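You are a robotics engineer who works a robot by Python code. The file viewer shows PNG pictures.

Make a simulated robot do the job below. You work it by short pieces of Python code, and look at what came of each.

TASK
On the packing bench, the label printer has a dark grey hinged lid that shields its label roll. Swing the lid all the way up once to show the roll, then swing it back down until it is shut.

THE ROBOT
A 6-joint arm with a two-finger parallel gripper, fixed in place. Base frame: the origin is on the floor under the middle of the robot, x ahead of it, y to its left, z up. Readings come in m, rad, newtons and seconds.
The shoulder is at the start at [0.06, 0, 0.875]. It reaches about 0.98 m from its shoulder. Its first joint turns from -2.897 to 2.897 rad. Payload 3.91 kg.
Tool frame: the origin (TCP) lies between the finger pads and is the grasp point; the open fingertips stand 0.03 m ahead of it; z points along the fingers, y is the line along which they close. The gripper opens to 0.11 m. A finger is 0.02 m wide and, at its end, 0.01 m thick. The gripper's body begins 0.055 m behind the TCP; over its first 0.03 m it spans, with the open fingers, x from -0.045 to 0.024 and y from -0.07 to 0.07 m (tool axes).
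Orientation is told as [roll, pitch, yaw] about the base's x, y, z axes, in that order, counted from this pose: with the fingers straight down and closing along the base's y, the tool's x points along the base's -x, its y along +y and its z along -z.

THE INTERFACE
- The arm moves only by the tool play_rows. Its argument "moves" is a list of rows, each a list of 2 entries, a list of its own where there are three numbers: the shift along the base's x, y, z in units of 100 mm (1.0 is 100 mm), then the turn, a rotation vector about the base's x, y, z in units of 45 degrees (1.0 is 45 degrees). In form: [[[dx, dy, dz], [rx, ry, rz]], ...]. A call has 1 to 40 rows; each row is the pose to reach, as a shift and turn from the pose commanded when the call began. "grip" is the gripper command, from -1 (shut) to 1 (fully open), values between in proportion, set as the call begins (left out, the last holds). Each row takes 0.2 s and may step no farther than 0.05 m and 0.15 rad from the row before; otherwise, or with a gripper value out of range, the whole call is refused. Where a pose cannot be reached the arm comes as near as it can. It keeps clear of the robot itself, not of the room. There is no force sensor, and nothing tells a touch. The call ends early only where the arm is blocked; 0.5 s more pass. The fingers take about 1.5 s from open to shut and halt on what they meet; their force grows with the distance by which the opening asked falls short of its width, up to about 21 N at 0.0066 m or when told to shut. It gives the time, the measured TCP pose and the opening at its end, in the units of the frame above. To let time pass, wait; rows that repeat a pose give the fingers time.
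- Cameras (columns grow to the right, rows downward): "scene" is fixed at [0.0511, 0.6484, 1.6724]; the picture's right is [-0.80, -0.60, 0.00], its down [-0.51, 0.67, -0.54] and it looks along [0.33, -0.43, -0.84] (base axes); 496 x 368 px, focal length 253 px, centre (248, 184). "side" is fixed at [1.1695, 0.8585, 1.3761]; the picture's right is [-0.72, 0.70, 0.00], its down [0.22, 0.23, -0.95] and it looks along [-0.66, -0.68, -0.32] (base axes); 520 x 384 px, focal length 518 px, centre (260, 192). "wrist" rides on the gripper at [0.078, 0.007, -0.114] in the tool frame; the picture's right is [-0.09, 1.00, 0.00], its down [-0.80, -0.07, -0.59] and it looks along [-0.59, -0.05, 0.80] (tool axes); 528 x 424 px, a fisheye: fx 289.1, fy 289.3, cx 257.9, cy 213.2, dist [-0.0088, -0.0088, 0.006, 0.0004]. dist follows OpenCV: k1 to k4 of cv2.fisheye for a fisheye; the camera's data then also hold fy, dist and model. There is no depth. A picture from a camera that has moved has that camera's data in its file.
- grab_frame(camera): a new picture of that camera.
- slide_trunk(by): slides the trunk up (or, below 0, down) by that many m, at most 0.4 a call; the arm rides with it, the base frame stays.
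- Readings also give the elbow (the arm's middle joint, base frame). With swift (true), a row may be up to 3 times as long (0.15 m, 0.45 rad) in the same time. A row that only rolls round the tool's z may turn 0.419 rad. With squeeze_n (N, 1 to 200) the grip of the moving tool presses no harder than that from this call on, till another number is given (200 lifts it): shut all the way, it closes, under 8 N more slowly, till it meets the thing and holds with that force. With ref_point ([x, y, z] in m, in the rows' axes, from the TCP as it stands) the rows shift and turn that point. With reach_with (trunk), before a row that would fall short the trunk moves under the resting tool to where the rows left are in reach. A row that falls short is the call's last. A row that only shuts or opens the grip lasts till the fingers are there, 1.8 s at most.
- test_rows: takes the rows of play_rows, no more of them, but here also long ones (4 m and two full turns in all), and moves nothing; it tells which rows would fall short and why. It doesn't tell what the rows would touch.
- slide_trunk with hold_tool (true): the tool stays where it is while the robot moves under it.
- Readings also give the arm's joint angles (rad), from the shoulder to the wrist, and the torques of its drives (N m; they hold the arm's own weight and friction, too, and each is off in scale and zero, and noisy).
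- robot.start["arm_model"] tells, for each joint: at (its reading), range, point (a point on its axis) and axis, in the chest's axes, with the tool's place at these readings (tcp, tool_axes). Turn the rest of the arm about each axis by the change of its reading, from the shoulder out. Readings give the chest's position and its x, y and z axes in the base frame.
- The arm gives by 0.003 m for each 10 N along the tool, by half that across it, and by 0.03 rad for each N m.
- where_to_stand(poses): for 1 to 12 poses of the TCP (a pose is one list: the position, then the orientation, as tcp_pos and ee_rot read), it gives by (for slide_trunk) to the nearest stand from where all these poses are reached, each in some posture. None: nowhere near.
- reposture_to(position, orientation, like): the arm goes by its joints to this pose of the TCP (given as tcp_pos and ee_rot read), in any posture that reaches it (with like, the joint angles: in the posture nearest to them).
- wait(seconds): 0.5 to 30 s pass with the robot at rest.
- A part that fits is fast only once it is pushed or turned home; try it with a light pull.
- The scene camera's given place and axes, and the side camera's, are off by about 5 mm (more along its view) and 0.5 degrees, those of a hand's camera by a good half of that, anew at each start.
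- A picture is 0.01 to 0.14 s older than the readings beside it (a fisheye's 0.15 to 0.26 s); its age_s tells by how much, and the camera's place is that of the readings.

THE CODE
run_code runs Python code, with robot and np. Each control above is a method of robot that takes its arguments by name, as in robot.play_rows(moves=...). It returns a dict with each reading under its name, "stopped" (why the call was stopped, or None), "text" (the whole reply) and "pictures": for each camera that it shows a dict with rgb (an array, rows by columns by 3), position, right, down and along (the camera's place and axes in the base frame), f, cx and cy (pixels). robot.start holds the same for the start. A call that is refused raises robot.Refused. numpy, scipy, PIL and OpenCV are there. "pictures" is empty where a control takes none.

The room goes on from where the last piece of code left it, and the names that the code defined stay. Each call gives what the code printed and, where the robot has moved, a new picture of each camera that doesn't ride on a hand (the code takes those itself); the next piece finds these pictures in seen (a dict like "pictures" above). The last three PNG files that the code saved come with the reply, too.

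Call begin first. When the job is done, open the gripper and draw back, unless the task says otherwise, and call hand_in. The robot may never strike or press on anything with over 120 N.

Request:
begin()

```text
The code runs in /workdir/runs/start0.
t: 0.0
tcp_pos: [0.3065, 0.4899, 1.1497]
ee_rot: [0.001, 0.0, 0.0]
grip_width: 0.1099
joint angles: [-1.105, 0.429, 0.0, 0.881, 0.0, 1.833, 1.105]
joint torques: [0.69, -18.18, 1.32, -6.5, 0.32, -0.35, -0.26]
elbow: [0.1488, 0.1768, 1.2244]
trunk travel left (down, up): [-0.3, 0.31]
chest position: [-0.0001, 0.0, 0.8741]
chest axes: [[1.0, -0.0003, 0.0], [0.0003, 1.0, -0.0001], [0.0, 0.0001, 1.0]]
at 0 s; pictures: scene, side
```

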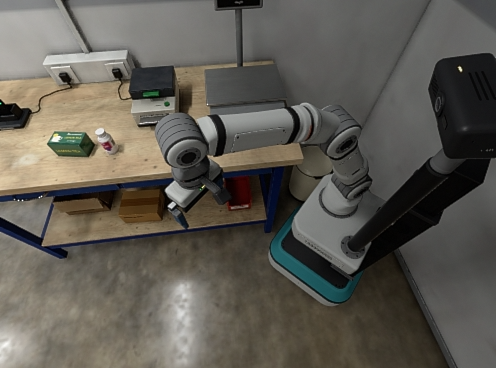

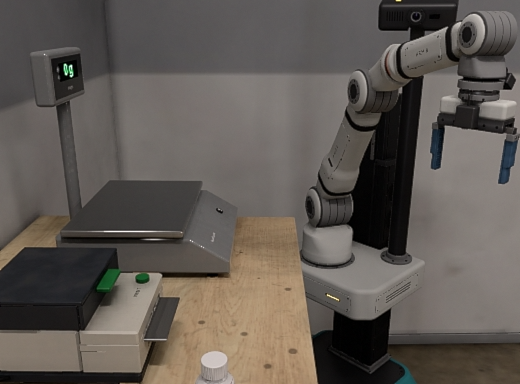

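```python
from PIL import Image
import json
print({k:v for k,v in robot.start.items() if k not in('pictures','text')})
P=robot.start['pictures']
for k,v in P.items():
    print(k,{a:b for a,b in v.items() if a!='rgb'})
def crop(rgb,box,s,name):
    im=Image.fromarray(rgb).crop(box); im=im.resize((int(im.width*s),int(im.height*s)),Image.BICUBIC); im.save(name)
crop(P['scene']['rgb'],(100,40,220,160),8,'a.png')
crop(P['side']['rgb'],(0,220,220,384),5,'b.png')
w=robot.grab_frame(camera='wrist')
print(w['text'])
Image.fromarray(w['pictures']['wrist']['rgb']).save('c.png')
print({a:b for a,b in w['pictures']['wrist'].items() if a!='rgb'})
```

```text
{'stopped': None, 't': 0.0, 'tcp_pos': [0.3065, 0.4899, 1.1497], 'ee_rot': [0.001, 0.0, 0.0], 'grip_width': 0.1099, 'joint angles': [-1.105, 0.429, 0.0, 0.881, 0.0, 1.833, 1.105], 'joint torques': [0.69, -18.18, 1.32, -6.5, 0.32, -0.35, -0.26], 'elbow': [0.1488, 0.1768, 1.2244], 'trunk travel left (down, up)': [-0.3, 0.31], 'chest position': [-0.0001, 0.0, 0.8741], 'chest axes': [[1.0, -0.0003, 0.0], [0.0003, 1.0, -0.0001], [0.0, 0.0001, 1.0]], 'arm_model': {'at': [-1.1041, 0.429, 0.0, 0.88052, 0.0, 1.83207, 1.10427], 'range': [[-2.86234, 2.86234], [-1.46608, 2.05949], [0.0, 0.0], [0.03491, 2.56563], [-2.86234, 2.86234], [-2.00713, 2.00713], [-3.00197, 3.00197]], 'point': [[0.06, -0.0001, -0.1598], [0.06, -0.0001, 0.0002], [0.0824, 0.0445, 0.1093], [0.1503, 0.1792, 0.3482], [0.1974, 0.2726, 0.4153], [0.3067, 0.4896, 0.4803], [0.3067, 0.4896, 0.4103]], 'axis': [[0.0, 0.0001, -1.0], [-0.893, 0.45, 0.0], [0.0, 0.0, 0.0], [-0.893, 0.45, 0.0], [0.4347, 0.8627, 0.2584], [-0.893, 0.45, -0.0001], [0.0001, 0.0, -1.0]], 'slides': [False, False, False, False, False, False, False], 'tcp': [0.3068, 0.4896, 0.2753], 'tool_axes': [[-1.0, 0.0003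, -0.0001], [0.0003, 1.0, 0.0], [0.0001, 0.0, -1.0]]}}
scene {'position': array([0.0511, 0.6484, 1.6724]), 'right': array([-0.7964, -0.6048,  0.    ]), 'down': array([-0.5099,  0.6715, -0.5376]), 'along': array([ 0.3251, -0.4282, -0.8432]), 'f': 252.8, 'cx': 248.0, 'cy': 184.0, 'age_s': 0.129}
wrist {'position': array([0.2291, 0.4963, 1.263 ]), 'right': array([ 0.0874,  0.9962, -0.0013]), 'down': array([ 0.8005, -0.0694,  0.5952]), 'along': array([ 0.5929, -0.053 , -0.8035]), 'f': 289.1, 'cx': 257.9, 'cy': 213.2, 'fy': 289.3, 'dist': array([-0.0088, -0.0088,  0.006 ,  0.0004]), 'model': 'fisheye', 'age_s': 0.201}
side {'position': array([1.1695, 0.8585, 1.3761]), 'right': array([-0.7157,  0.6984,  0.    ]), 'down': array([ 0.2232,  0.2287, -0.9475]), 'along': array([-0.6618, -0.6782, -0.3196]), 'f': 518.5, 'cx': 260.0, 'cy': 192.0, 'age_s': 0.074}
taken
{'position': array([0.2291, 0.4963, 1.263 ]), 'right': array([ 0.0874,  0.9962, -0.0013]), 'down': array([ 0.8005, -0.0694,  0.5952]), 'along': array([ 0.5929, -0.053 , -0.8035]), 'f': 289.1, 'cx': 257.9, 'cy': 213.2, 'fy': 289.3, 'dist': array([-0.0088, -0.0088,  0.006 ,  0.0004]), 'model': 'fisheye', 'age_s': 0.201}
at 0 s; pictures: a.png, b.png, c.png
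```

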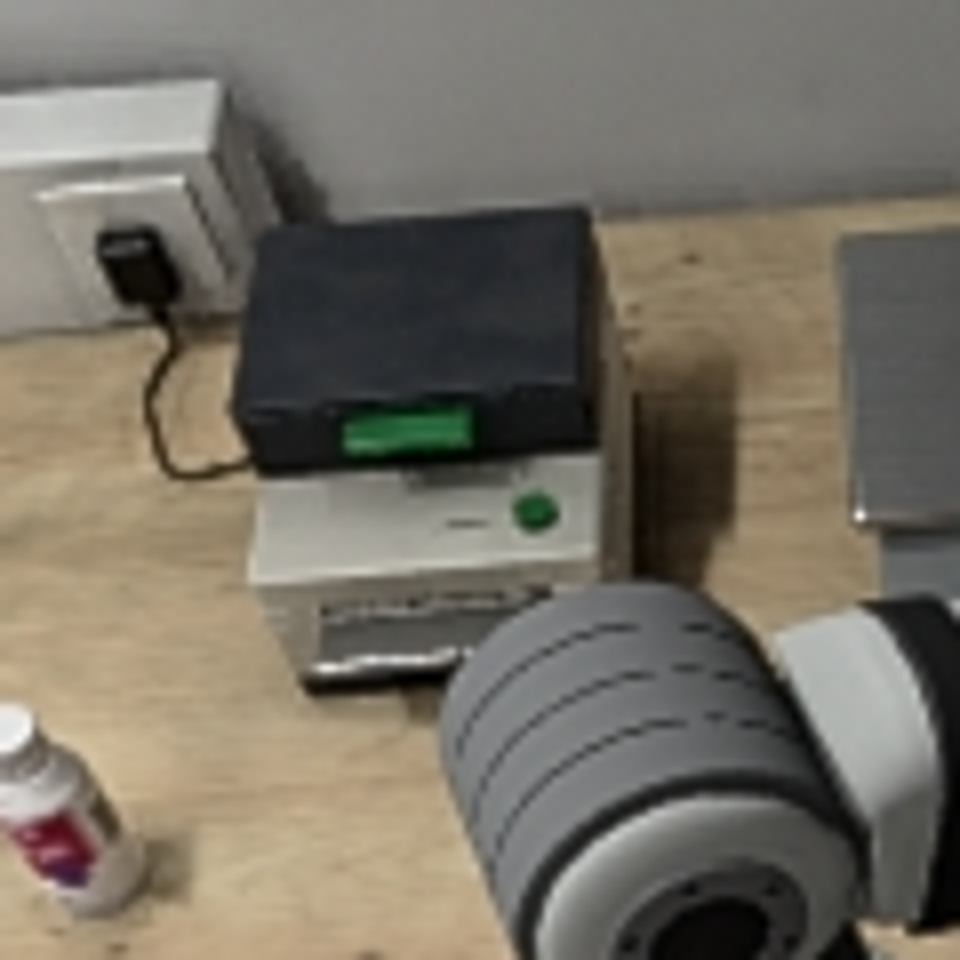

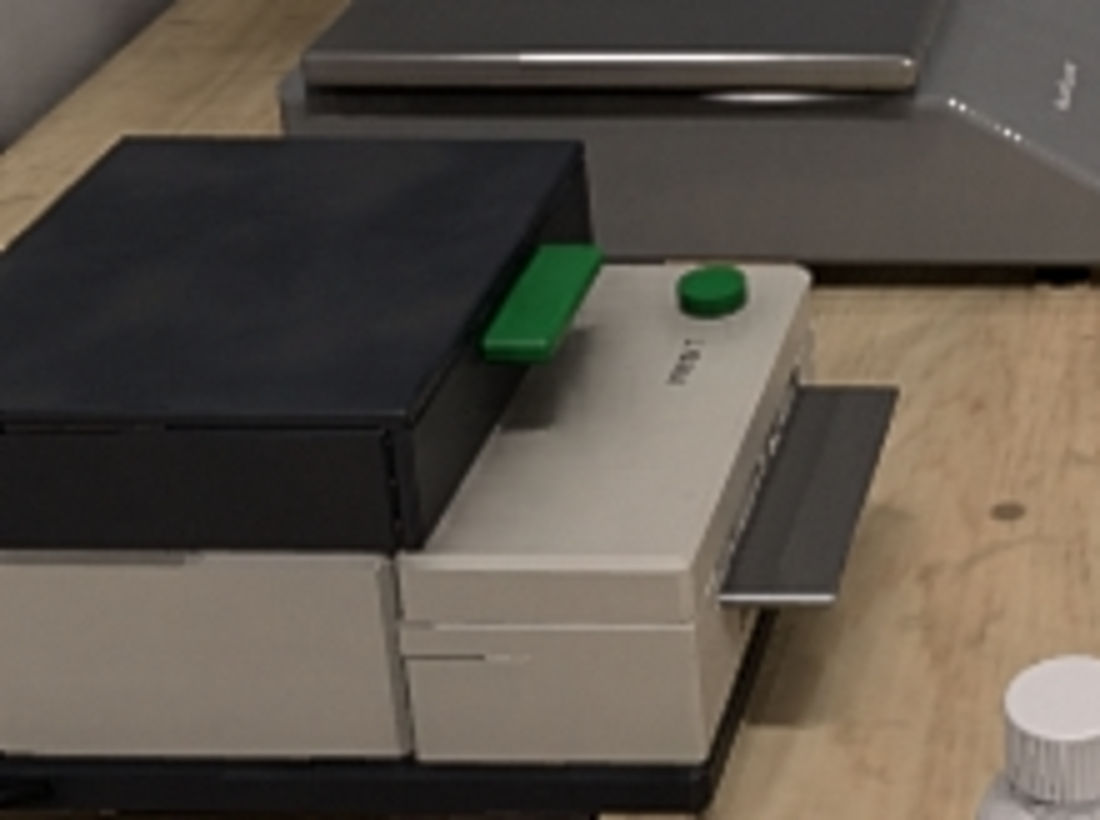

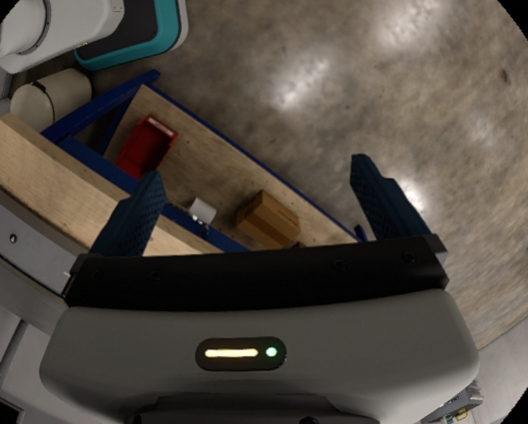

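```python
import cv2
from scipy.spatial.transform import Rotation as R
def ray(c,u,v):
    if c.get('model')=='fisheye':
        K=np.array([[c['f'],0,c['cx']],[0,c['fy'],c['cy']],[0,0,1.]])
        x,y=cv2.fisheye.undistortPoints(np.array([[[u,v]]],float),K,np.array(c['dist'],float))[0,0]
    else:
        x=(u-c['cx'])/c['f'];y=(v-c['cy'])/c['f']
    d=x*np.array(c['right'])+y*np.array(c['down'])+np.array(c['along'])
    return np.array(c['position']),d/np.linalg.norm(d)
def proj(c,p):
    d=np.array(p)-c['position'];q=np.array([d@c['right'],d@c['down'],d@c['along']])
    if c.get('model')=='fisheye':
        r=np.hypot(q[0],q[1]);th=np.arctan2(r,q[2]);k=c['dist']
        td=th*(1+k[0]*th**2+k[1]*th**4+k[2]*th**6+k[3]*th**8)
        return np.array([c['cx']+c['f']*td*q[0]/r,c['cy']+c['fy']*td*q[1]/r])
    return np.array([c['cx']+c['f']*q[0]/q[2],c['cy']+c['f']*q[1]/q[2]])
def tri(obs):
    A=np.zeros((3,3));b=np.zeros(3);rs=[ray(*o) for o in obs]
    for o,d in rs:
        M=np.eye(3)-np.outer(d,d);A+=M;b+=M@o
    p=np.linalg.solve(A,b)
    return p,[np.linalg.norm(np.cross(p-o,d)) for o,d in rs]
def onz(c,u,v,z):
    o,d=ray(c,u,v);return o+d*(z-o[2])/d[2]
np.set_printoptions(precision=4,suppress=True)
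pts={'FR':((585,385),(582,143)),'FL':((235,405),(410,418)),'BR':((588,207),(125,138)),'tabR':((472,440),(604,250)),'tabL':((345,447),(550,345)),'btn':((535,508),(712,285)),'deckFL':((250,580),(690,562)),'lidFLbot':((258,475),(418,550)),'deckFR':((598,555),(810,268))}
for k,(a,b) in pts.items():
    print(k,tri([(P['scene'],100+a[0]/8,40+a[1]/8),(P['side'],b[0]/5,220+b[1]/5)]))
```

```text
FR (array([0.8044, 0.1476, 1.0275]), [np.float64(0.006280241041824537), np.float64(0.006280241041824489)])
FL (array([0.9236, 0.2666, 1.0295]), [np.float64(0.009134537681538431), np.float64(0.009134537681538128)])
BR (array([0.9091, 0.0439, 1.0291]), [np.float64(0.00642357147194679), np.float64(0.006423571471946924)])
tabR (array([0.8293, 0.2031, 1.0182]), [np.float64(0.00595122242367261), np.float64(0.005951222423672673)])
tabL (array([0.8715, 0.2463, 1.0202]), [np.float64(0.006629922803658751), np.float64(0.006629922803658868)])
btn (array([0.7942, 0.2032, 0.9938]), [np.float64(0.006516555617638061), np.float64(0.006516555617638048)])
deckFL (array([0.8748, 0.3188, 0.9859]), [np.float64(0.006929882630181594), np.float64(0.006929882630181675)])
lidFLbot (array([0.9263, 0.2695, 0.9906]), [np.float64(0.007422348439362222), np.float64(0.007422348439362161)])
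deckFR (array([0.7558, 0.2007, 0.9839]), [np.float64(0.005524377673554271), np.float64(0.0055243776735540975)])
at 0 s; pictures: none, as the robot has not moved
```

```python
from scipy.optimize import least_squares
AM=robot.start['arm_model']
R0=np.diag([-1.,1,-1])
def rot_of(e): return R.from_euler('xyz',e).as_matrix()@R0
def eul_of(M): return R.from_matrix(M@R0.T).as_euler('xyz')
def fk(q,h=0.8741,allp=False):
    Rr=np.eye(3);t=np.zeros(3);ps=[]
    for i in range(7):
        a=np.array(AM['axis'][i]);p=np.array(AM['point'][i])
        ps.append(Rr@p+t+[0,0,h])
        if np.linalg.norm(a)<.5: continue
        Q=R.from_rotvec(a/np.linalg.norm(a)*(q[i]-AM['at'][i])).as_matrix()
        t=Rr@(p-Q@p)+t;Rr=Rr@Q
    pos=Rr@np.array(AM['tcp'])+t+[0,0,h];M=Rr@np.array(AM['tool_axes']).T
    return (pos,M,ps) if allp else (pos,M)
idx=[0,1,3,4,5,6];lo=np.array(AM['range'])[idx,0];hi=np.array(AM['range'])[idx,1]
def ik(p,M,q0,h=0.8741):
    def f(x):
        q=np.zeros(7);q[idx]=x;a,B=fk(q,h)
        return np.r_[a-p,0.2*R.from_matrix(B@M.T).as_rotvec()]
    s=least_squares(f,np.clip(np.array(q0)[idx],lo+1e-4,hi-1e-4),bounds=(lo,hi))
    q=np.zeros(7);q[idx]=s.x;return q,np.linalg.norm(s.fun)
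def frame(z,xh):
    z=np.array(z,float);z/=np.linalg.norm(z);x=np.array(xh,float);x-=z*(x@z);x/=np.linalg.norm(x)
    return np.c_[x,np.cross(z,x),z]
S={'p':np.array(robot.start['tcp_pos']),'M':rot_of(robot.start['ee_rot']),'r':robot.start}
def rows_for(poses,p0=None,M0=None):
    p0=S['p'] if p0 is None else p0;M0=S['M'] if M0 is None else M0
    return [[list(map(float,(p-p0)/0.1)),list(map(float,R.from_matrix(M@M0.T).as_rotvec()/(np.pi/4)))] for p,M in poses]
def interp(p0,M0,p,M,ds=0.03,da=0.1):
    rv=R.from_matrix(M@M0.T).as_rotvec();n=int(max(1,np.ceil(np.linalg.norm(p-p0)/ds),np.ceil(np.linalg.norm(rv)/da)))
    return [(p0+(p-p0)*i/n,R.from_rotvec(rv*i/n).as_matrix()@M0) for i in range(1,n+1)]
def show(r):
    print('t',r['t'],'stop',r['stopped'],'tcp',r['tcp_pos'],'rot',r['ee_rot'],'w',r['grip_width'],'\n q',r['joint angles'],'tq',r['joint torques'],'chest',r['chest position'][2])
def play(poses,**kw):
    for i in range(0,len(poses),40):
        ch=poses[i:i+40]
        r=robot.play_rows(moves=rows_for(ch),**kw);S['r']=r
        S['p'],S['M']=ch[-1]
        e=np.array(r['tcp_pos'])-S['p'];ea=R.from_matrix(rot_of(r['ee_rot'])@S['M'].T).as_rotvec()
        show(r);print(' err',e,ea)
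        if r['stopped']:
            print(r['text']);S['p']=np.array(r['tcp_pos']);S['M']=rot_of(r['ee_rot']);break
    return r
def goto(p,M=None,ds=0.03,da=0.1,**kw):
    M=S['M'] if M is None else M
    return play(interp(S['p'],S['M'],np.array(p,float),M,ds,da),**kw)
W={}
def wrist(name,s=2):
    c=robot.grab_frame(camera='wrist')['pictures']['wrist'];W[name]=c
    crop(c['rgb'],(0,0,528,424),s,name+'.png');return c
print(fk(robot.start['joint angles']))
for k,(a,b) in {'scaleFLtop':((207.5,105),(183,232)),'scaleBLtop':((205,69),(61,231)),'scaleFRtop':((286,97),(202,181)),'benchcorner':((303,158),(295,218)),'bottlecap':((100,131),(214,359))}.items():
    print(k,tri([(P['scene'],*a),(P['side'],*b)]))
M1=frame([0.6,-0.35,-0.72],[0,0,1]);print(ik(np.array([0.72,0.29,1.17]),M1,[-.5,.6,0,.8,0,1,-2.5]),ik(np.array([0.72,0.29,1.17]),M1,[-.5,.6,0,.8,0,1,2.5]))
M2=frame([0.6,-0.35,-0.72],[0,0,-1]);print(ik(np.array([0.72,0.29,1.17]),M2,[-.5,.6,0,.8,0,1,0]))
```

```text
(array([0.3063, 0.4896, 1.1492]), array([[-1.    ,  0.0001, -0.0005],
       [ 0.0001,  1.    , -0.0013],
       [ 0.0005, -0.0013, -1.    ]]))
scaleFLtop (array([0.6526, 0.1185, 1.0023]), [np.float64(0.0060513737951774105), np.float64(0.006051373795177721)])
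scaleBLtop (array([ 0.8135, -0.0444,  1.0046]), [np.float64(0.00809291693193683), np.float64(0.008092916931936622)])
scaleFRtop (array([ 0.4328, -0.1038,  1.0041]), [np.float64(0.006638137235366581), np.float64(0.006638137235366608)])
benchcorner (array([0.2494, 0.0366, 0.896 ]), [np.float64(0.006458303648764211), np.float64(0.006458303648764447)])
bottlecap (array([0.8597, 0.4593, 1.0098]), [np.float64(0.006176556214802859), np.float64(0.006176556214802797)])
(array([-0.5936,  0.8754,  0.    ,  0.1961, -0.68  ,  1.6228, -2.2255]), np.float64(0.00786201284987605)) (array([-0.3199,  0.2815,  0.    ,  1.4737,  0.5317,  0.2583,  3.002 ]), np.float64(0.18808122961882418))
(array([-0.5938,  0.8755,  0.    ,  0.1961, -0.6801,  1.6231,  0.9163]), np.float64(0.007782752116653266))
at 0 s; pictures: none, as the robot has not moved
```

```python
r=robot.slide_trunk(by=0.25,hold_tool=True);show(r)
S['p']=np.array(r['tcp_pos']);S['M']=rot_of(r['ee_rot'])
d=np.array([0.8,-0.6,0]);t=np.radians(25)
Mv=frame(d*np.sin(t)+np.array([0,0,-np.cos(t)]),-d)
pv=np.array([0.73,0.32,1.17])
print(ik(pv,Mv,r['joint angles'],r['chest position'][2]))
print(robot.test_rows(moves=rows_for([(pv,Mv)]))['text'])
```

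```text
t 4.4 stop None tcp [0.3066, 0.4899, 1.1492] rot [0.001, 0.0, 0.0] w 0.1099 
 q [-1.103, 0.417, 0.0, 1.585, 0.0, 1.141, 1.105] tq [0.56, -17.7, 1.51, -7.48, 0.24, -0.23, -0.24] chest 1.1235
(array([-0.5547,  0.8912,  0.    ,  0.7543, -0.4154,  1.3479,  1.2607]), np.float64(1.0007526889662336e-11))
every row is in reach
at 4 s; pictures: scene, side
```

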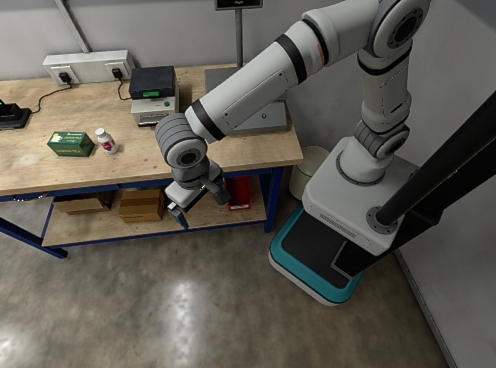

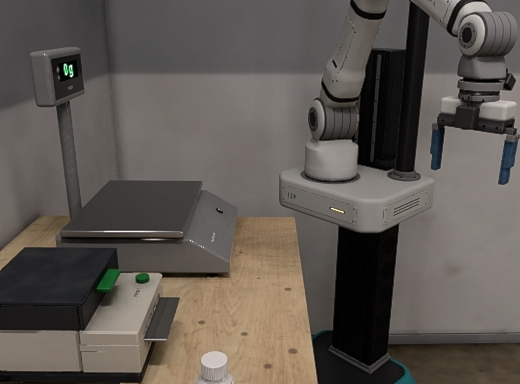

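```python
r=goto(pv,Mv);wrist('w1')
```

```text
t 8.0 stop None tcp [0.7294, 0.3207, 1.1718] rot [-0.001, -0.438, -0.644] w 0.1099 
 q [-0.555, 0.888, 0.0, 0.756, -0.419, 1.349, 1.264] tq [0.54, -26.08, 1.12, -7.74, -0.22, -0.53, -0.23] chest 1.1236
 err [-0.0006  0.0007  0.0018] [-0.0017 -0.0008 -0.0009]
at 8 s; pictures: scene, side, w1.png
```

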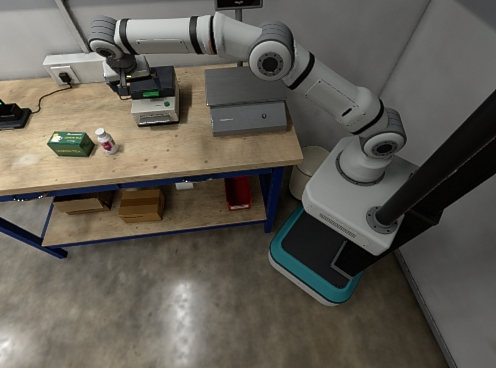

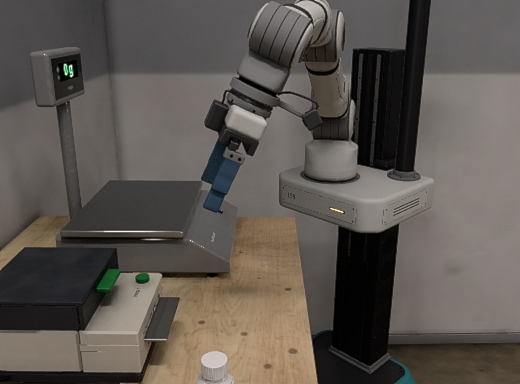

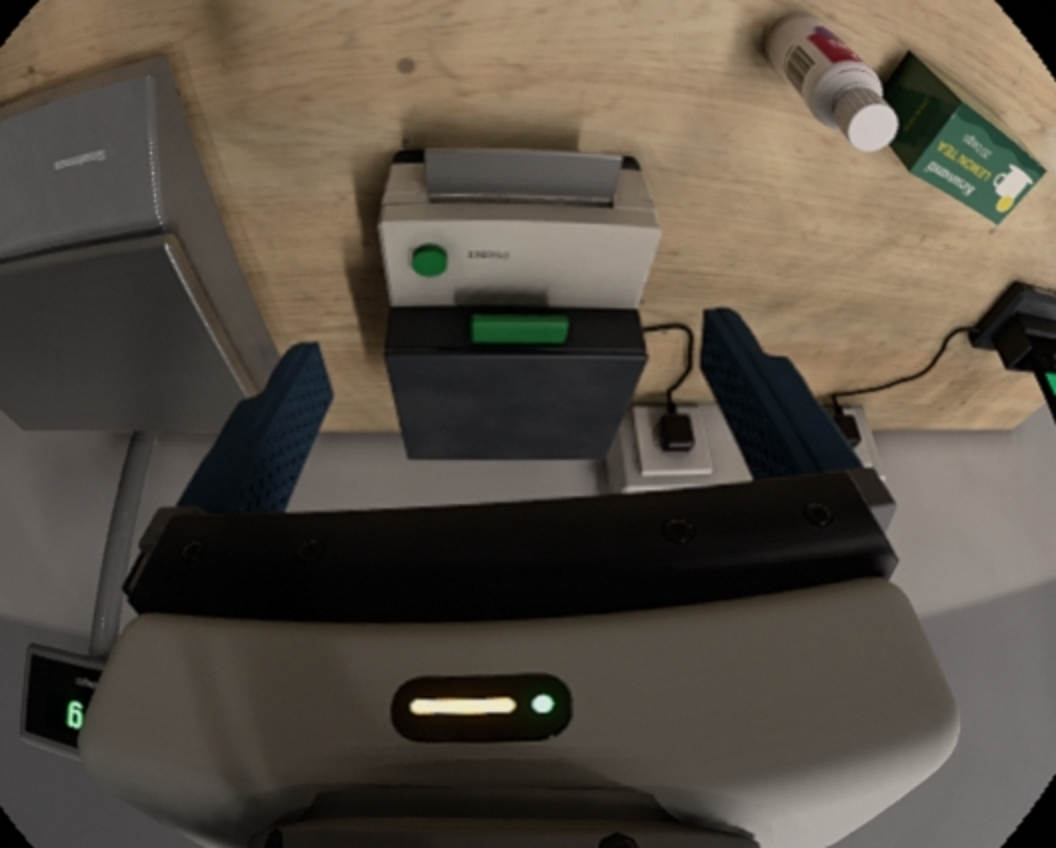

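```python
print('pole',tri([(P['scene'],239.5,64),(P['side'],75,212),(W['w1'],143/2,437/2)]))
print('disp',tri([(P['scene'],217,9),(P['side'],52,105)]))
U=np.array([-1,1,0])/2**.5;Wd=np.array([1,1,0])/2**.5;Z=np.array([0,0,1.])
t=np.radians(35);d=Wd
Mv2=frame(d*np.sin(t)-Z*np.cos(t),-d);pv2=np.array([0.77,0.03,1.13])
print(ik(pv2,Mv2,S['r']['joint angles'],1.1236))
print(robot.test_rows(moves=rows_for([(pv2+[0,0,.04],Mv2),(pv2,Mv2)]))['text'])
```

```text
pole (array([ 0.7272, -0.1775,  0.991 ]), [np.float64(0.010712013670639682), np.float64(0.01591471953080225), np.float64(0.0052921118669278944)])
disp (array([ 0.7712, -0.1119,  1.227 ]), [np.float64(0.007501637432447416), np.float64(0.007501637432447088)])
(array([ 0.0845,  0.664 ,  0.    ,  1.3305,  0.6353,  0.8312, -1.2317]), np.float64(2.051134369874847e-12))
every row is in reach
at 8 s; pictures: scene, side
```

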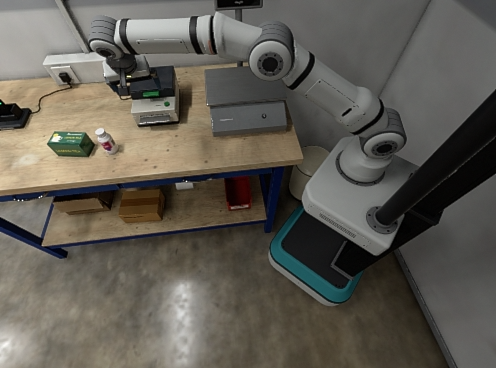

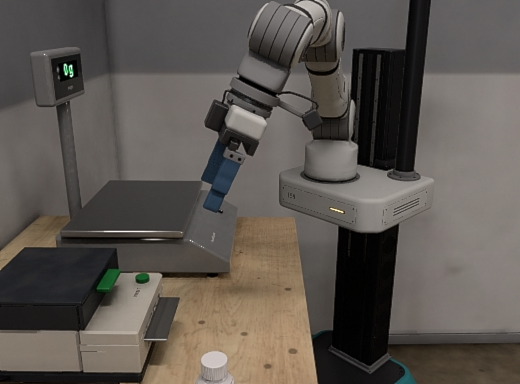

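```python
def abz(p): return np.array([p@U,p@Wd,p[2]])
def xyz(a,b,z): return a*U+b*Wd+z*Z
pv2=xyz(-0.46,0.60,1.13)
print(pv2,ik(pv2,Mv2,S['r']['joint angles'],1.1236))
r=goto(pv2+[0,0,.03],Mv2);r=goto(pv2,Mv2);wrist('w2')
```

```text
[0.7495 0.099  1.13  ] (array([-0.0262,  0.607 ,  0.    ,  1.431 ,  0.6279,  0.737 , -1.1539]), np.float64(1.1628557709133079e-08))
t 11.5 stop None tcp [0.7502, 0.0985, 1.1613] rot [-0.002, -0.612, 0.789] w 0.1099 
 q [-0.028, 0.581, 0.0, 1.388, 0.59, 0.792, -1.1] tq [0.26, -21.02, 0.8, -8.31, 0.64, -0.67, -0.27] chest 1.1236
 err [ 0.0007 -0.0005  0.0013] [-0.0004 -0.002   0.0025]
t 12.3 stop None tcp [0.752, 0.1003, 1.132] rot [-0.001, -0.61, 0.788] w 0.1099 
 q [-0.028, 0.607, 0.0, 1.426, 0.625, 0.738, -1.148] tq [0.86, -22.02, 1.29, -7.87, 0.73, -0.65, -0.29] chest 1.1236
 err [0.0025 0.0013 0.002 ] [-0.0012  0.      0.002 ]
at 12 s; pictures: scene, side, w2.png
```

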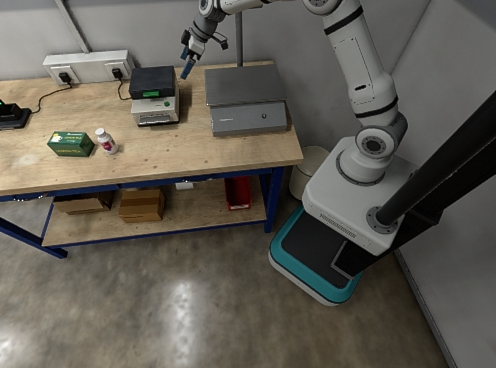

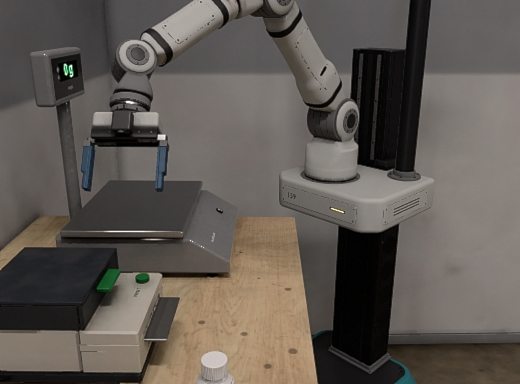

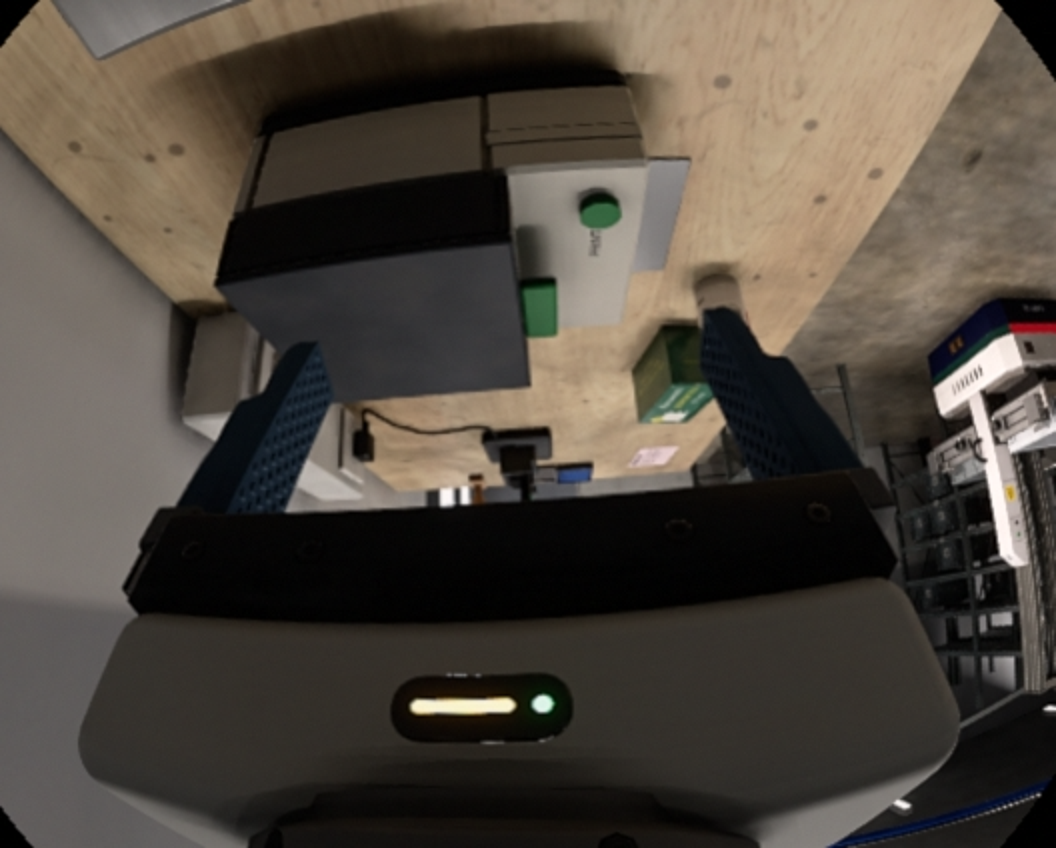

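```python
def cropg(rgb,box,s,name,g=0.6):
    a=(255*(rgb/255.)**g).astype(np.uint8);crop(a,box,s,name)
cropg(W['w1']['rgb'],(180,65,340,240),6,'a.png')
cropg(W['w2']['rgb'],(95,25,355,215),5,'b.png')
```

```text
at 12 s; pictures: a.png, b.png
```

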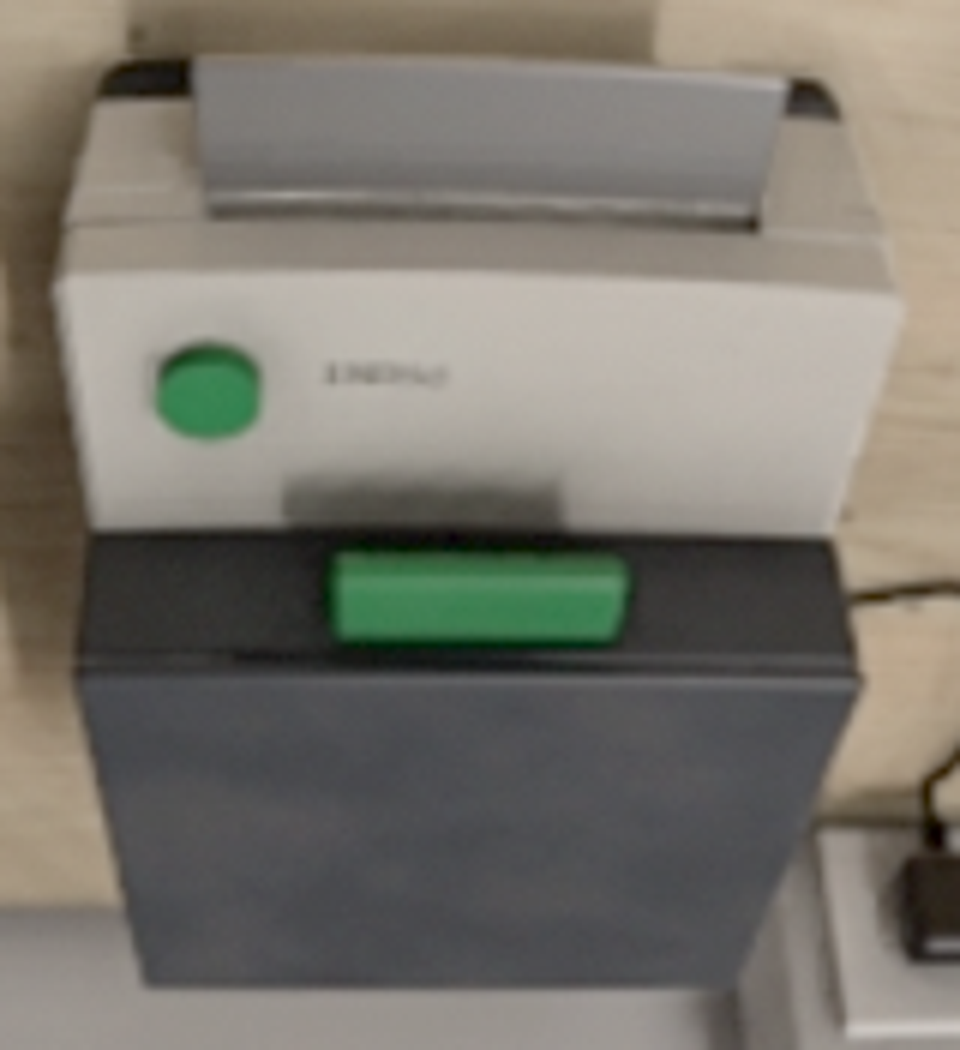

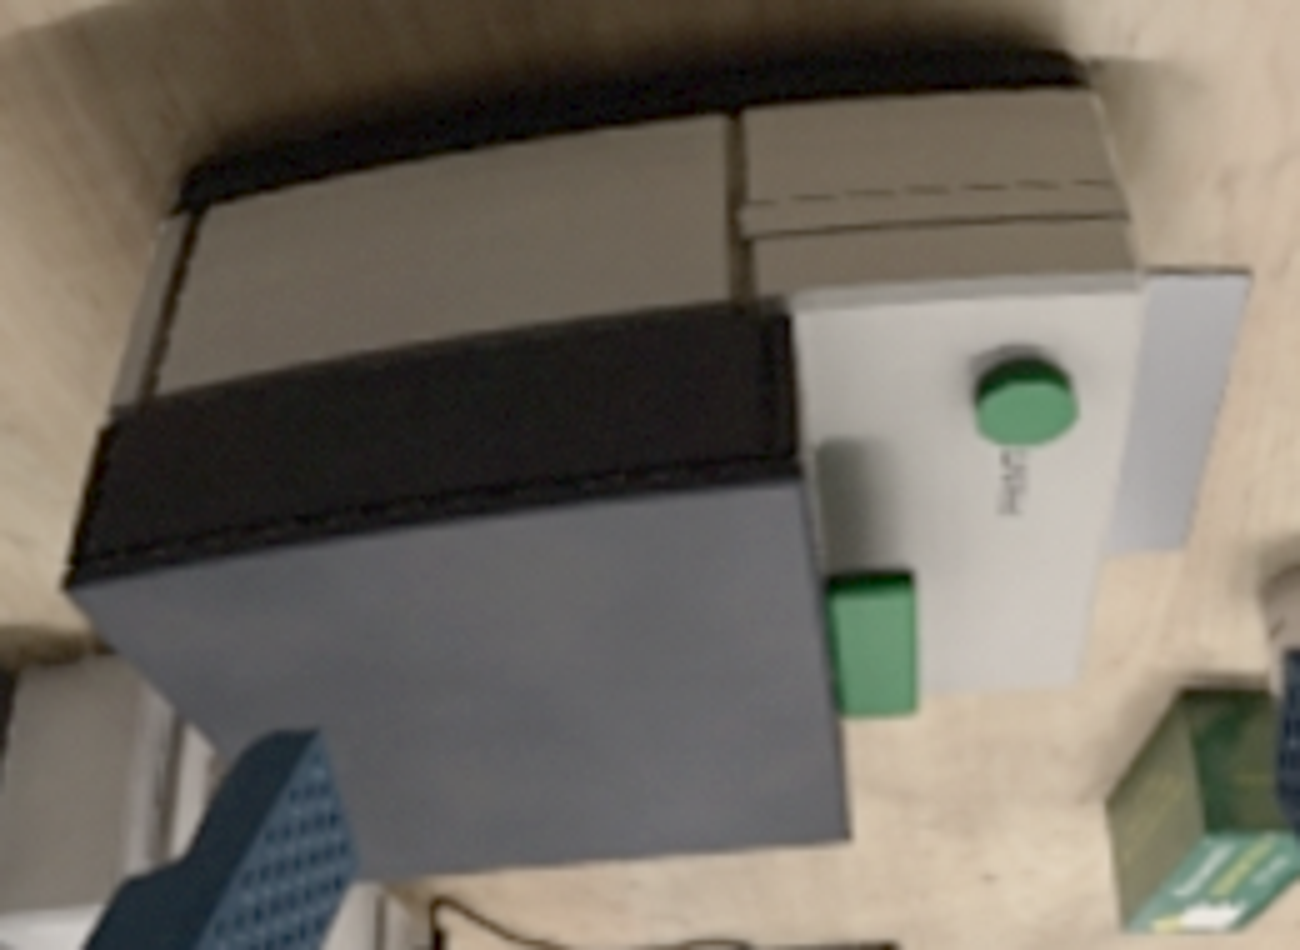

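```python
pts={'FR':((77,677),(803,477)),'FL':((862,682),(850,838)),'BR':((143,988),(65,590)),'tabR':((332,572),(914,585)),'tabL':((628,577),(917,714)),'tabRroot':((336,641),(828,590)),'btn':((209,398),(1026,414)),'deckFR':((55,278),(1140,285)),'deckFL':((903,300),(1080,684)),'lidFRbot':((88,532),(790,310)),'trayR':((192,58),(1250,273)),'trayL':((785,82),(1185,546))}
G={}
for k,(a,b) in pts.items():
    p,e=tri([(W['w1'],180+a[0]/6-.5,65+a[1]/6-.5),(W['w2'],95+b[0]/5-.5,25+b[1]/5-.5)]);G[k]=p
    print(k,p,abz(p),round(e[0],4))
def onplane(c,u,v,n,d0):
    o,d=ray(c,u,v);return o+d*(d0-o@n)/(d@n)
for nm,b in {'lid back bottom':(103,420),'body back top':(110,408),'body back bottom':(168,215),'base bottom back':(185,175)}.items():
    print(nm,abz(onplane(W['w2'],95+b[0]/5-.5,25+b[1]/5-.5,Wd,G['BR']@Wd)))
print('wall',abz(onz(W['w1'],350/2,433/2,0.90)),abz(onz(W['w2'],80/2,213/2,0.90)))
print('knot',abz(tri([(W['w1'],406/2,66/2),(W['w2'],722/2,81/2)])[0]))
print('scale',abz(tri([(W['w1'],172/2,232/2),(P['side'],183,232)])[0]))
```

```text
FR [0.805  0.1499 1.0285] [-0.4632  0.6752  1.0285] 0.002
FL [0.9236 0.2678 1.0276] [-0.4637  0.8425  1.0276] 0.0025
BR [0.906  0.0483 1.0315] [-0.6064  0.6748  1.0315] 0.0024
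tabR [0.8292 0.2018 1.0176] [-0.4436  0.729   1.0176] 0.0013
tabL [0.8719 0.2443 1.0173] [-0.4438  0.7893  1.0173] 0.0018
tabRroot [0.8425 0.1886 1.019 ] [-0.4624  0.7291  1.019 ] 0.003
btn [0.7938 0.2021 0.9931] [-0.4184  0.7042  0.9931] 0.001
deckFR [0.7571 0.198  0.9832] [-0.3954  0.6754  0.9832] 0.0005
deckFL [0.8742 0.317  0.9831] [-0.394   0.8423  0.9831] 0.0015
lidFRbot [0.8044 0.1486 0.9887] [-0.4637  0.6739  0.9887] 0.0016
trayR [0.7525 0.2397 0.9546] [-0.3626  0.7016  0.9546] 0.0001
trayL [0.8332 0.3209 0.9542] [-0.3623  0.816   0.9542] 0.0018
lid back bottom [-0.6069  0.6748  0.9861]
body back top [-0.6058  0.6748  0.9831]
body back bottom [-0.6058  0.6748  0.9227]
base bottom back [-0.6047  0.6748  0.9084]
wall [-0.8141  0.5732  0.9   ] [-0.7959  0.7121  0.9   ]
knot [-0.3321  0.6869  0.901 ]
scale [-0.3728  0.5547  1.0017]
at 12 s; pictures: none, as the robot has not moved
```

```python
for nm,o in {'disp bot':[(P['scene'],216.5,9),(P['side'],53,106),(W['w1'],14,322.5)],'disp top':[(P['side'],49,53),(W['w1'],11,368.5)]}.items():
    p,e=tri(o);print(nm,abz(p),np.round(e,4))
H=np.array([-0.607,0.986])  # hinge a,z
def lidax(th):
    t=np.radians(th);return np.cos(t)*U+np.sin(t)*Z,-np.sin(t)*U+np.cos(t)*Z
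def lidpt(th,r,b,n):
    u_,n_=lidax(th);return H[0]*U+H[1]*Z+r*u_+n*n_+b*Wd
RW=0.1435;RT=0.1634;NT=0.029
def fork(th,psi,chi,cl=0.004,bt=0.748,dn=0.0,back=0.0):
    u_,n_=lidax(th);ps,ch=np.radians([psi,chi])
    e=np.cos(ps)*Wd-np.sin(ps)*n_
    z=np.cos(ch)*e-np.sin(ch)*u_;x=np.cos(ch)*u_+np.sin(ch)*e
    M=np.c_[x,np.cross(z,x),z]
    # inner tip corner (mid gap) cl off the wall; tab centred in the gap
    corner=lidpt(th,RW+cl,bt,NT+dn-np.tan(ps)*(bt-0.729)/2)
    tip=corner+0.01*x
    return tip-(0.03+back)*z,M
def sched(th): return np.interp(th,[0,50,110,125],[28,0,-35,-42]),np.interp(th,[0,50,110,125],[28,28,5,0])
def boxpts(x,y,z,n=7):
    g=np.array(np.meshgrid(np.linspace(*x,n),np.linspace(*y,n),np.linspace(*z,n))).reshape(3,-1).T;return g
def gparts(g):
    return {'f+':np.r_[boxpts((-.01,.01),(g/2,g/2+.01),(-.005,.03)),boxpts((-.01,.01),(g/2,g/2+.02),(-.055,-.005))],
            'f-':np.r_[boxpts((-.01,.01),(-g/2-.01,-g/2),(-.005,.03)),boxpts((-.01,.01),(-g/2-.02,-g/2),(-.055,-.005))],
            'body':boxpts((-.045,.024),(-.075,.075),(-.12,-.055),14),'cam':boxpts((.03,.1),(-.02,.03),(-.15,-.1))}
def sd(q,l,h):
    d=np.maximum(np.array(l)-q,q-np.array(h));return (np.linalg.norm(np.maximum(d,0),axis=1)+np.minimum(d.max(1),0)).min()
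def clear(p,M,th,g):
    out={};u_,n_=lidax(th);o=H[0]*U+H[1]*Z
    for k,v in gparts(g).items():
        w=p+v@M.T;q=np.c_[w@U,w@Wd,w[:,2]];l=np.c_[(w-o)@u_,w@Wd,(w-o)@n_]
        d={'base':sd(q,(-.607,.675,.9),(-.394,.843,.985)),'btn':sd(q,(-.43,.692,.98),(-.406,.716,.994)),'scale':sd(q,(-.63,.22,.9),(-.28,.56,1.004)),'lid':sd(l,(0,.675,0),(RW,.843,.043)),'tab':sd(l,(RW,.729,NT-.003),(RT,.789,NT+.003))}
        out[k]={a:int(round(b*1000)) for a,b in d.items() if b<0.03}
    return out
q=[-.3,.8,0,1,.5,.5,1]
for th in [0,10,25,40,55,70,85,100,110,120]:
    p,M=fork(th,*sched(th));q,e=ik(p,M,q,1.1236);w=fk(q,1.1236,True)[2]
    print(th,np.round(q,2),round(e,4),'wrist',abz(w[5]),clear(p,M,th,0.022))
```

```text
disp bot [-0.5828  0.4371  1.2319] [0.0371 0.0479 0.071 ]
disp top [-0.7014  0.2366  1.3152] [0.0166 0.0166]
0 [-0.27  0.87  0.    1.54  0.06 -0.41  1.28] 0.0 wrist [-0.3403  0.569   1.1051] {'f+': {'lid': 4, 'tab': -1}, 'f-': {'base': 2, 'btn': -1, 'lid': 4, 'tab': 4}, 'body': {'base': 9, 'btn': 23, 'scale': 23, 'lid': 22}, 'cam': {}}
10 [-0.23  0.83  0.    1.53 -0.24 -0.36  1.73] 0.0 wrist [-0.3621  0.5605  1.1331] {'f+': {'lid': 4, 'tab': 0}, 'f-': {'btn': 28, 'lid': 4, 'tab': 5}, 'body': {'base': 21, 'lid': 22}, 'cam': {}}
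25 [-0.18  0.8   0.    1.47 -0.66 -0.36  2.41] 0.0 wrist [-0.3972  0.5513  1.1673] {'f+': {'lid': 4, 'tab': 3}, 'f-': {'lid': 4, 'tab': 6}, 'body': {'lid': 22}, 'cam': {}}
40 [-0.13  0.8   0.    1.38 -0.97 -0.37  2.99] 0.0 wrist [-0.4334  0.5462  1.1941] {'f+': {'lid': 4, 'tab': 6}, 'f-': {'lid': 4, 'tab': 7}, 'body': {'lid': 22}, 'cam': {}}
55 [-0.11  0.82  0.    1.36 -0.69 -0.41  3.  ] 0.0259 wrist [-0.4473  0.5428  1.1922] {'f+': {'lid': 4, 'tab': 8}, 'f-': {'lid': 4, 'tab': 7}, 'body': {'lid': 20}, 'cam': {}}
70 [-0.1   0.86  0.    1.29 -0.4  -0.41  3.  ] 0.0487 wrist [-0.4613  0.5503  1.1862] {'f+': {'lid': 4, 'tab': 6}, 'f-': {'lid': 4, 'tab': 5}, 'body': {'lid': 14}, 'cam': {}}
85 [-0.09  0.93  0.    1.13 -0.08 -0.27  3.  ] 0.0599 wrist [-0.481   0.5723  1.1951] {'f+': {'lid': 4, 'tab': 5}, 'f-': {'lid': 4, 'tab': 2}, 'body': {'lid': 9}, 'cam': {}}
100 [-0.06  1.05  0.    0.84  0.23 -0.01  3.  ] 0.0512 wrist [-0.5238  0.5892  1.209 ] {'f+': {'lid': 4, 'tab': 4}, 'f-': {'lid': 4, 'tab': 0}, 'body': {'lid': 6}, 'cam': {}}
110 [0.02 1.12 0.   0.75 1.65 0.24 1.72] 0.0 wrist [-0.5757  0.5569  1.1868] {'f+': {'lid': 4, 'tab': 3}, 'f-': {'lid': 4, 'tab': -1}, 'body': {'lid': 7}, 'cam': {}}
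120 [0.02 1.23 0.   0.54 0.88 0.24 2.63] 0.0 wrist [-0.5915  0.5674  1.1848] {'f+': {'lid': 4, 'tab': 3}, 'f-': {'lid': 4, 'tab': -3}, 'body': {'lid': 6}, 'cam': {}}
at 12 s; pictures: none, as the robot has not moved
```

```python
cropg(seen['side']['rgb'],(20,20,200,200),6,'a.png',0.8)
def sched(th): return np.interp(th,[0,50,110,125],[25,0,-35,-42]),np.interp(th,[0,50,110,125],[10,10,4,0])
for h in [0.98,1.03,1.08]:
  print('h',h);q=[-.2,.8,0,1,1.5,.5,0]
  for th in [0,10,25,40,55,70,85,100,110,120]:
    p,M=fork(th,*sched(th));q,e=ik(p,M,q,h);w=fk(q,h,True)[2]
    print(th,np.round(q,2),round(e,4),'wrist',abz(w[5]),clear(p,M,th,0.022) if h==0.98 else '')
```

```text
h 0.98
0 [-0.15  0.68  0.    1.43  1.75  0.41 -0.47] 0.0 wrist [-0.4088  0.5398  1.1076] {'f+': {'lid': 4, 'tab': 1}, 'f-': {'base': 5, 'btn': 4, 'lid': 4, 'tab': 4}, 'body': {'base': 23, 'scale': 17, 'lid': 13}, 'cam': {}}
10 [-0.12  0.68  0.    1.39  1.7   0.51 -0.24] 0.0 wrist [-0.4298  0.5322  1.1229] {'f+': {'lid': 4, 'tab': 3}, 'f-': {'btn': 30, 'lid': 4, 'tab': 5}, 'body': {'scale': 22, 'lid': 13}, 'cam': {}}
25 [-0.07  0.7   0.    1.31  1.72  0.63  0.03] 0.0 wrist [-0.4597  0.5238  1.1392] {'f+': {'lid': 4, 'tab': 5}, 'f-': {'lid': 4, 'tab': 6}, 'body': {'lid': 13}, 'cam': {}}
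40 [-0.04  0.73  0.    1.23  1.77  0.67  0.29] 0.0 wrist [-0.4861  0.5192  1.1503] {'f+': {'lid': 4, 'tab': 7}, 'f-': {'lid': 4, 'tab': 7}, 'body': {'lid': 13}, 'cam': {}}
55 [-0.01  0.77  0.    1.14  1.84  0.66  0.55] 0.0 wrist [-0.509   0.5182  1.1569] {'f+': {'lid': 4, 'tab': 8}, 'f-': {'lid': 4, 'tab': 7}, 'body': {'lid': 13}, 'cam': {}}
70 [0.01 0.81 0.   1.05 1.9  0.59 0.79] 0.0 wrist [-0.5271  0.5215  1.1593] {'f+': {'lid': 4, 'tab': 6}, 'f-': {'lid': 4, 'tab': 5}, 'body': {'lid': 9}, 'cam': {}}
85 [0.01 0.87 0.   0.93 1.85 0.45 1.14] 0.0 wrist [-0.5426  0.5302  1.1652] {'f+': {'lid': 4, 'tab': 5}, 'f-': {'lid': 4, 'tab': 3}, 'body': {'lid': 6}, 'cam': {}}
100 [0.01 0.96 0.   0.73 1.36 0.31 1.89] 0.0 wrist [-0.5598  0.5443  1.1751] {'f+': {'lid': 4, 'tab': 4}, 'f-': {'lid': 4, 'tab': 1}, 'body': {'lid': 5}, 'cam': {}}
110 [0.02 1.08 0.   0.46 0.67 0.38 2.73] 0.0 wrist [-0.574   0.5565  1.1831] {'f+': {'lid': 4, 'tab': 3}, 'f-': {'lid': 4, 'tab': -1}, 'body': {'lid': 7}, 'cam': {}}
120 [0.03 1.15 0.   0.35 0.53 0.43 3.  ] 0.0145 wrist [-0.586   0.555   1.1716] {'f+': {'lid': 4, 'tab': 3}, 'f-': {'lid': 4, 'tab': -3}, 'body': {'lid': 6}, 'cam': {}}
h 1.03
0 [-0.15  0.74  0.    1.47  1.96  0.43 -0.7 ] 0.0 wrist [-0.4088  0.5398  1.1076] 
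10 [-0.12  0.74  0.    1.43  1.87  0.53 -0.44] 0.0 wrist [-0.4298  0.5322  1.1229] 
25 [-0.07  0.75  0.    1.36  1.85  0.65 -0.14] 0.0 wrist [-0.4597  0.5238  1.1392] 
40 [-0.04  0.77  0.    1.28  1.89  0.7   0.13] 0.0 wrist [-0.4861  0.5192  1.1503] 
55 [-0.01  0.81  0.    1.2   1.96  0.69  0.39] 0.0 wrist [-0.509   0.5182  1.1569] 
70 [0.01 0.85 0.   1.11 2.04 0.63 0.63] 0.0 wrist [-0.5271  0.5215  1.1593] 
85 [0.01 0.9  0.   1.   2.05 0.49 0.92] 0.0 wrist [-0.5426  0.5302  1.1652] 
100 [0.01 0.97 0.   0.83 1.74 0.31 1.5 ] 0.0 wrist [-0.5598  0.5443  1.1751] 
110 [0.02 1.06 0.   0.63 1.02 0.27 2.37] 0.0 wrist [-0.574   0.5565  1.1831] 
120 [0.02 1.2  0.   0.37 0.53 0.39 3.  ] 0.0041 wrist [-0.5897  0.5637  1.1804] 
h 1.08
0 [-0.15  0.82  0.    1.49  2.12  0.47 -0.88] 0.0 wrist [-0.4088  0.5398  1.1076] 
10 [-0.12  0.81  0.    1.45  2.01  0.57 -0.6 ] 0.0 wrist [-0.4298  0.5322  1.1229] 
25 [-0.07  0.81  0.    1.39  1.97  0.68 -0.28] 0.0 wrist [-0.4597  0.5238  1.1392] 
40 [-0.04  0.83  0.    1.32  1.99  0.73 -0.  ] 0.0 wrist [-0.4861  0.5192  1.1503] 
55 [-0.01  0.86  0.    1.24  2.06  0.73  0.26] 0.0 wrist [-0.509   0.5182  1.1569] 
70 [0.01 0.9  0.   1.16 2.15 0.68 0.49] 0.0 wrist [-0.5271  0.5215  1.1593] 
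85 [0.01 0.94 0.   1.05 2.19 0.54 0.76] 0.0 wrist [-0.5426  0.5302  1.1652] 
100 [0.01 1.01 0.   0.89 2.02 0.34 1.19] 0.0 wrist [-0.5598  0.5443  1.1751] 
110 [0.02 1.08 0.   0.73 1.43 0.23 1.94] 0.0 wrist [-0.574   0.5565  1.1831] 
120 [0.02 1.21 0.   0.48 0.66 0.3  2.86] 0.0 wrist [-0.5907  0.5673  1.1837]
at 12 s; pictures: a.png
```

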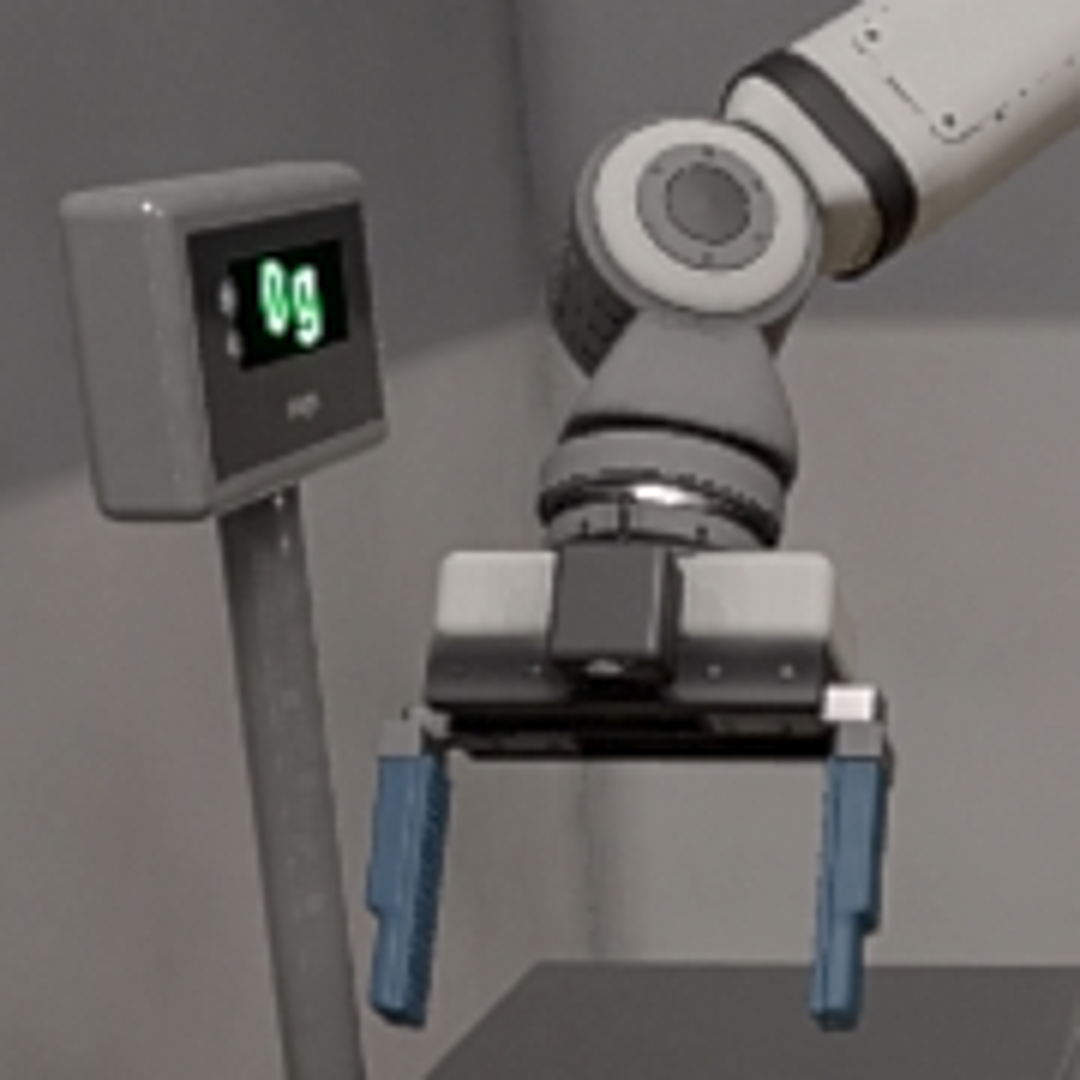

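```python
def gparts(g):
    return {'f+':np.r_[boxpts((-.01,.01),(g/2,g/2+.01),(-.0,.03)),boxpts((-.01,.01),(g/2,g/2+.016),(-.055,-.0))],
            'f-':np.r_[boxpts((-.01,.01),(-g/2-.01,-g/2),(-.0,.03)),boxpts((-.01,.01),(-g/2-.016,-g/2),(-.055,-.0))],
            'body':boxpts((-.045,.024),(-.07,.07),(-.12,-.055),14),'cam':boxpts((.03,.1),(-.02,.03),(-.15,-.1))}
def gv(g): return 2*g/0.11-1
r=robot.slide_trunk(by=-0.06,hold_tool=True);show(r)
S['p']=np.array(r['tcp_pos']);S['M']=rot_of(r['ee_rot'])
p,M=fork(0,25,10,back=0.06)
path=interp(S['p'],S['M'],p+[0,0,0.06],M)
print(robot.test_rows(moves=rows_for(path))['text'])
r=play(path,grip=gv(0.024))
r=goto(p+[0,0,0.01],M,ds=0.015)
wrist('w3')
```

```text
t 14.0 stop None tcp [0.7515, 0.0994, 1.1323] rot [-0.001, -0.612, 0.787] w 0.1099 
 q [-0.028, 0.56, 0.0, 1.337, 0.55, 0.852, -1.042] tq [0.69, -20.11, 1.76, -7.53, 0.8, -0.63, -0.3] chest 1.0653
every row is in reach
t 17.8 stop None tcp [0.7778, 0.1671, 1.1073] rot [1.134, -0.072, -0.947] w 0.0241 
 q [-0.112, 0.565, 0.0, 1.637, 1.887, 0.456, -0.644] tq [0.7, -20.19, 1.14, -7.6, 0.75, 0.21, -0.36] chest 1.0653
 err [-0.0023  0.0008  0.    ] [-0.0025  0.0059 -0.0036]
t 19.0 stop None tcp [0.7783, 0.1681, 1.0556] rot [1.136, -0.074, -0.945] w 0.0241 
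 q [-0.112, 0.639, 0.0, 1.67, 2.073, 0.499, -0.855] tq [0.7, -22.3, 1.46, -6.87, 0.67, 0.35, -0.23] chest 1.0653
 err [-0.0018  0.0018 -0.0017] [-0.003   0.0032 -0.0015]
at 19 s; pictures: scene, side, w3.png
```

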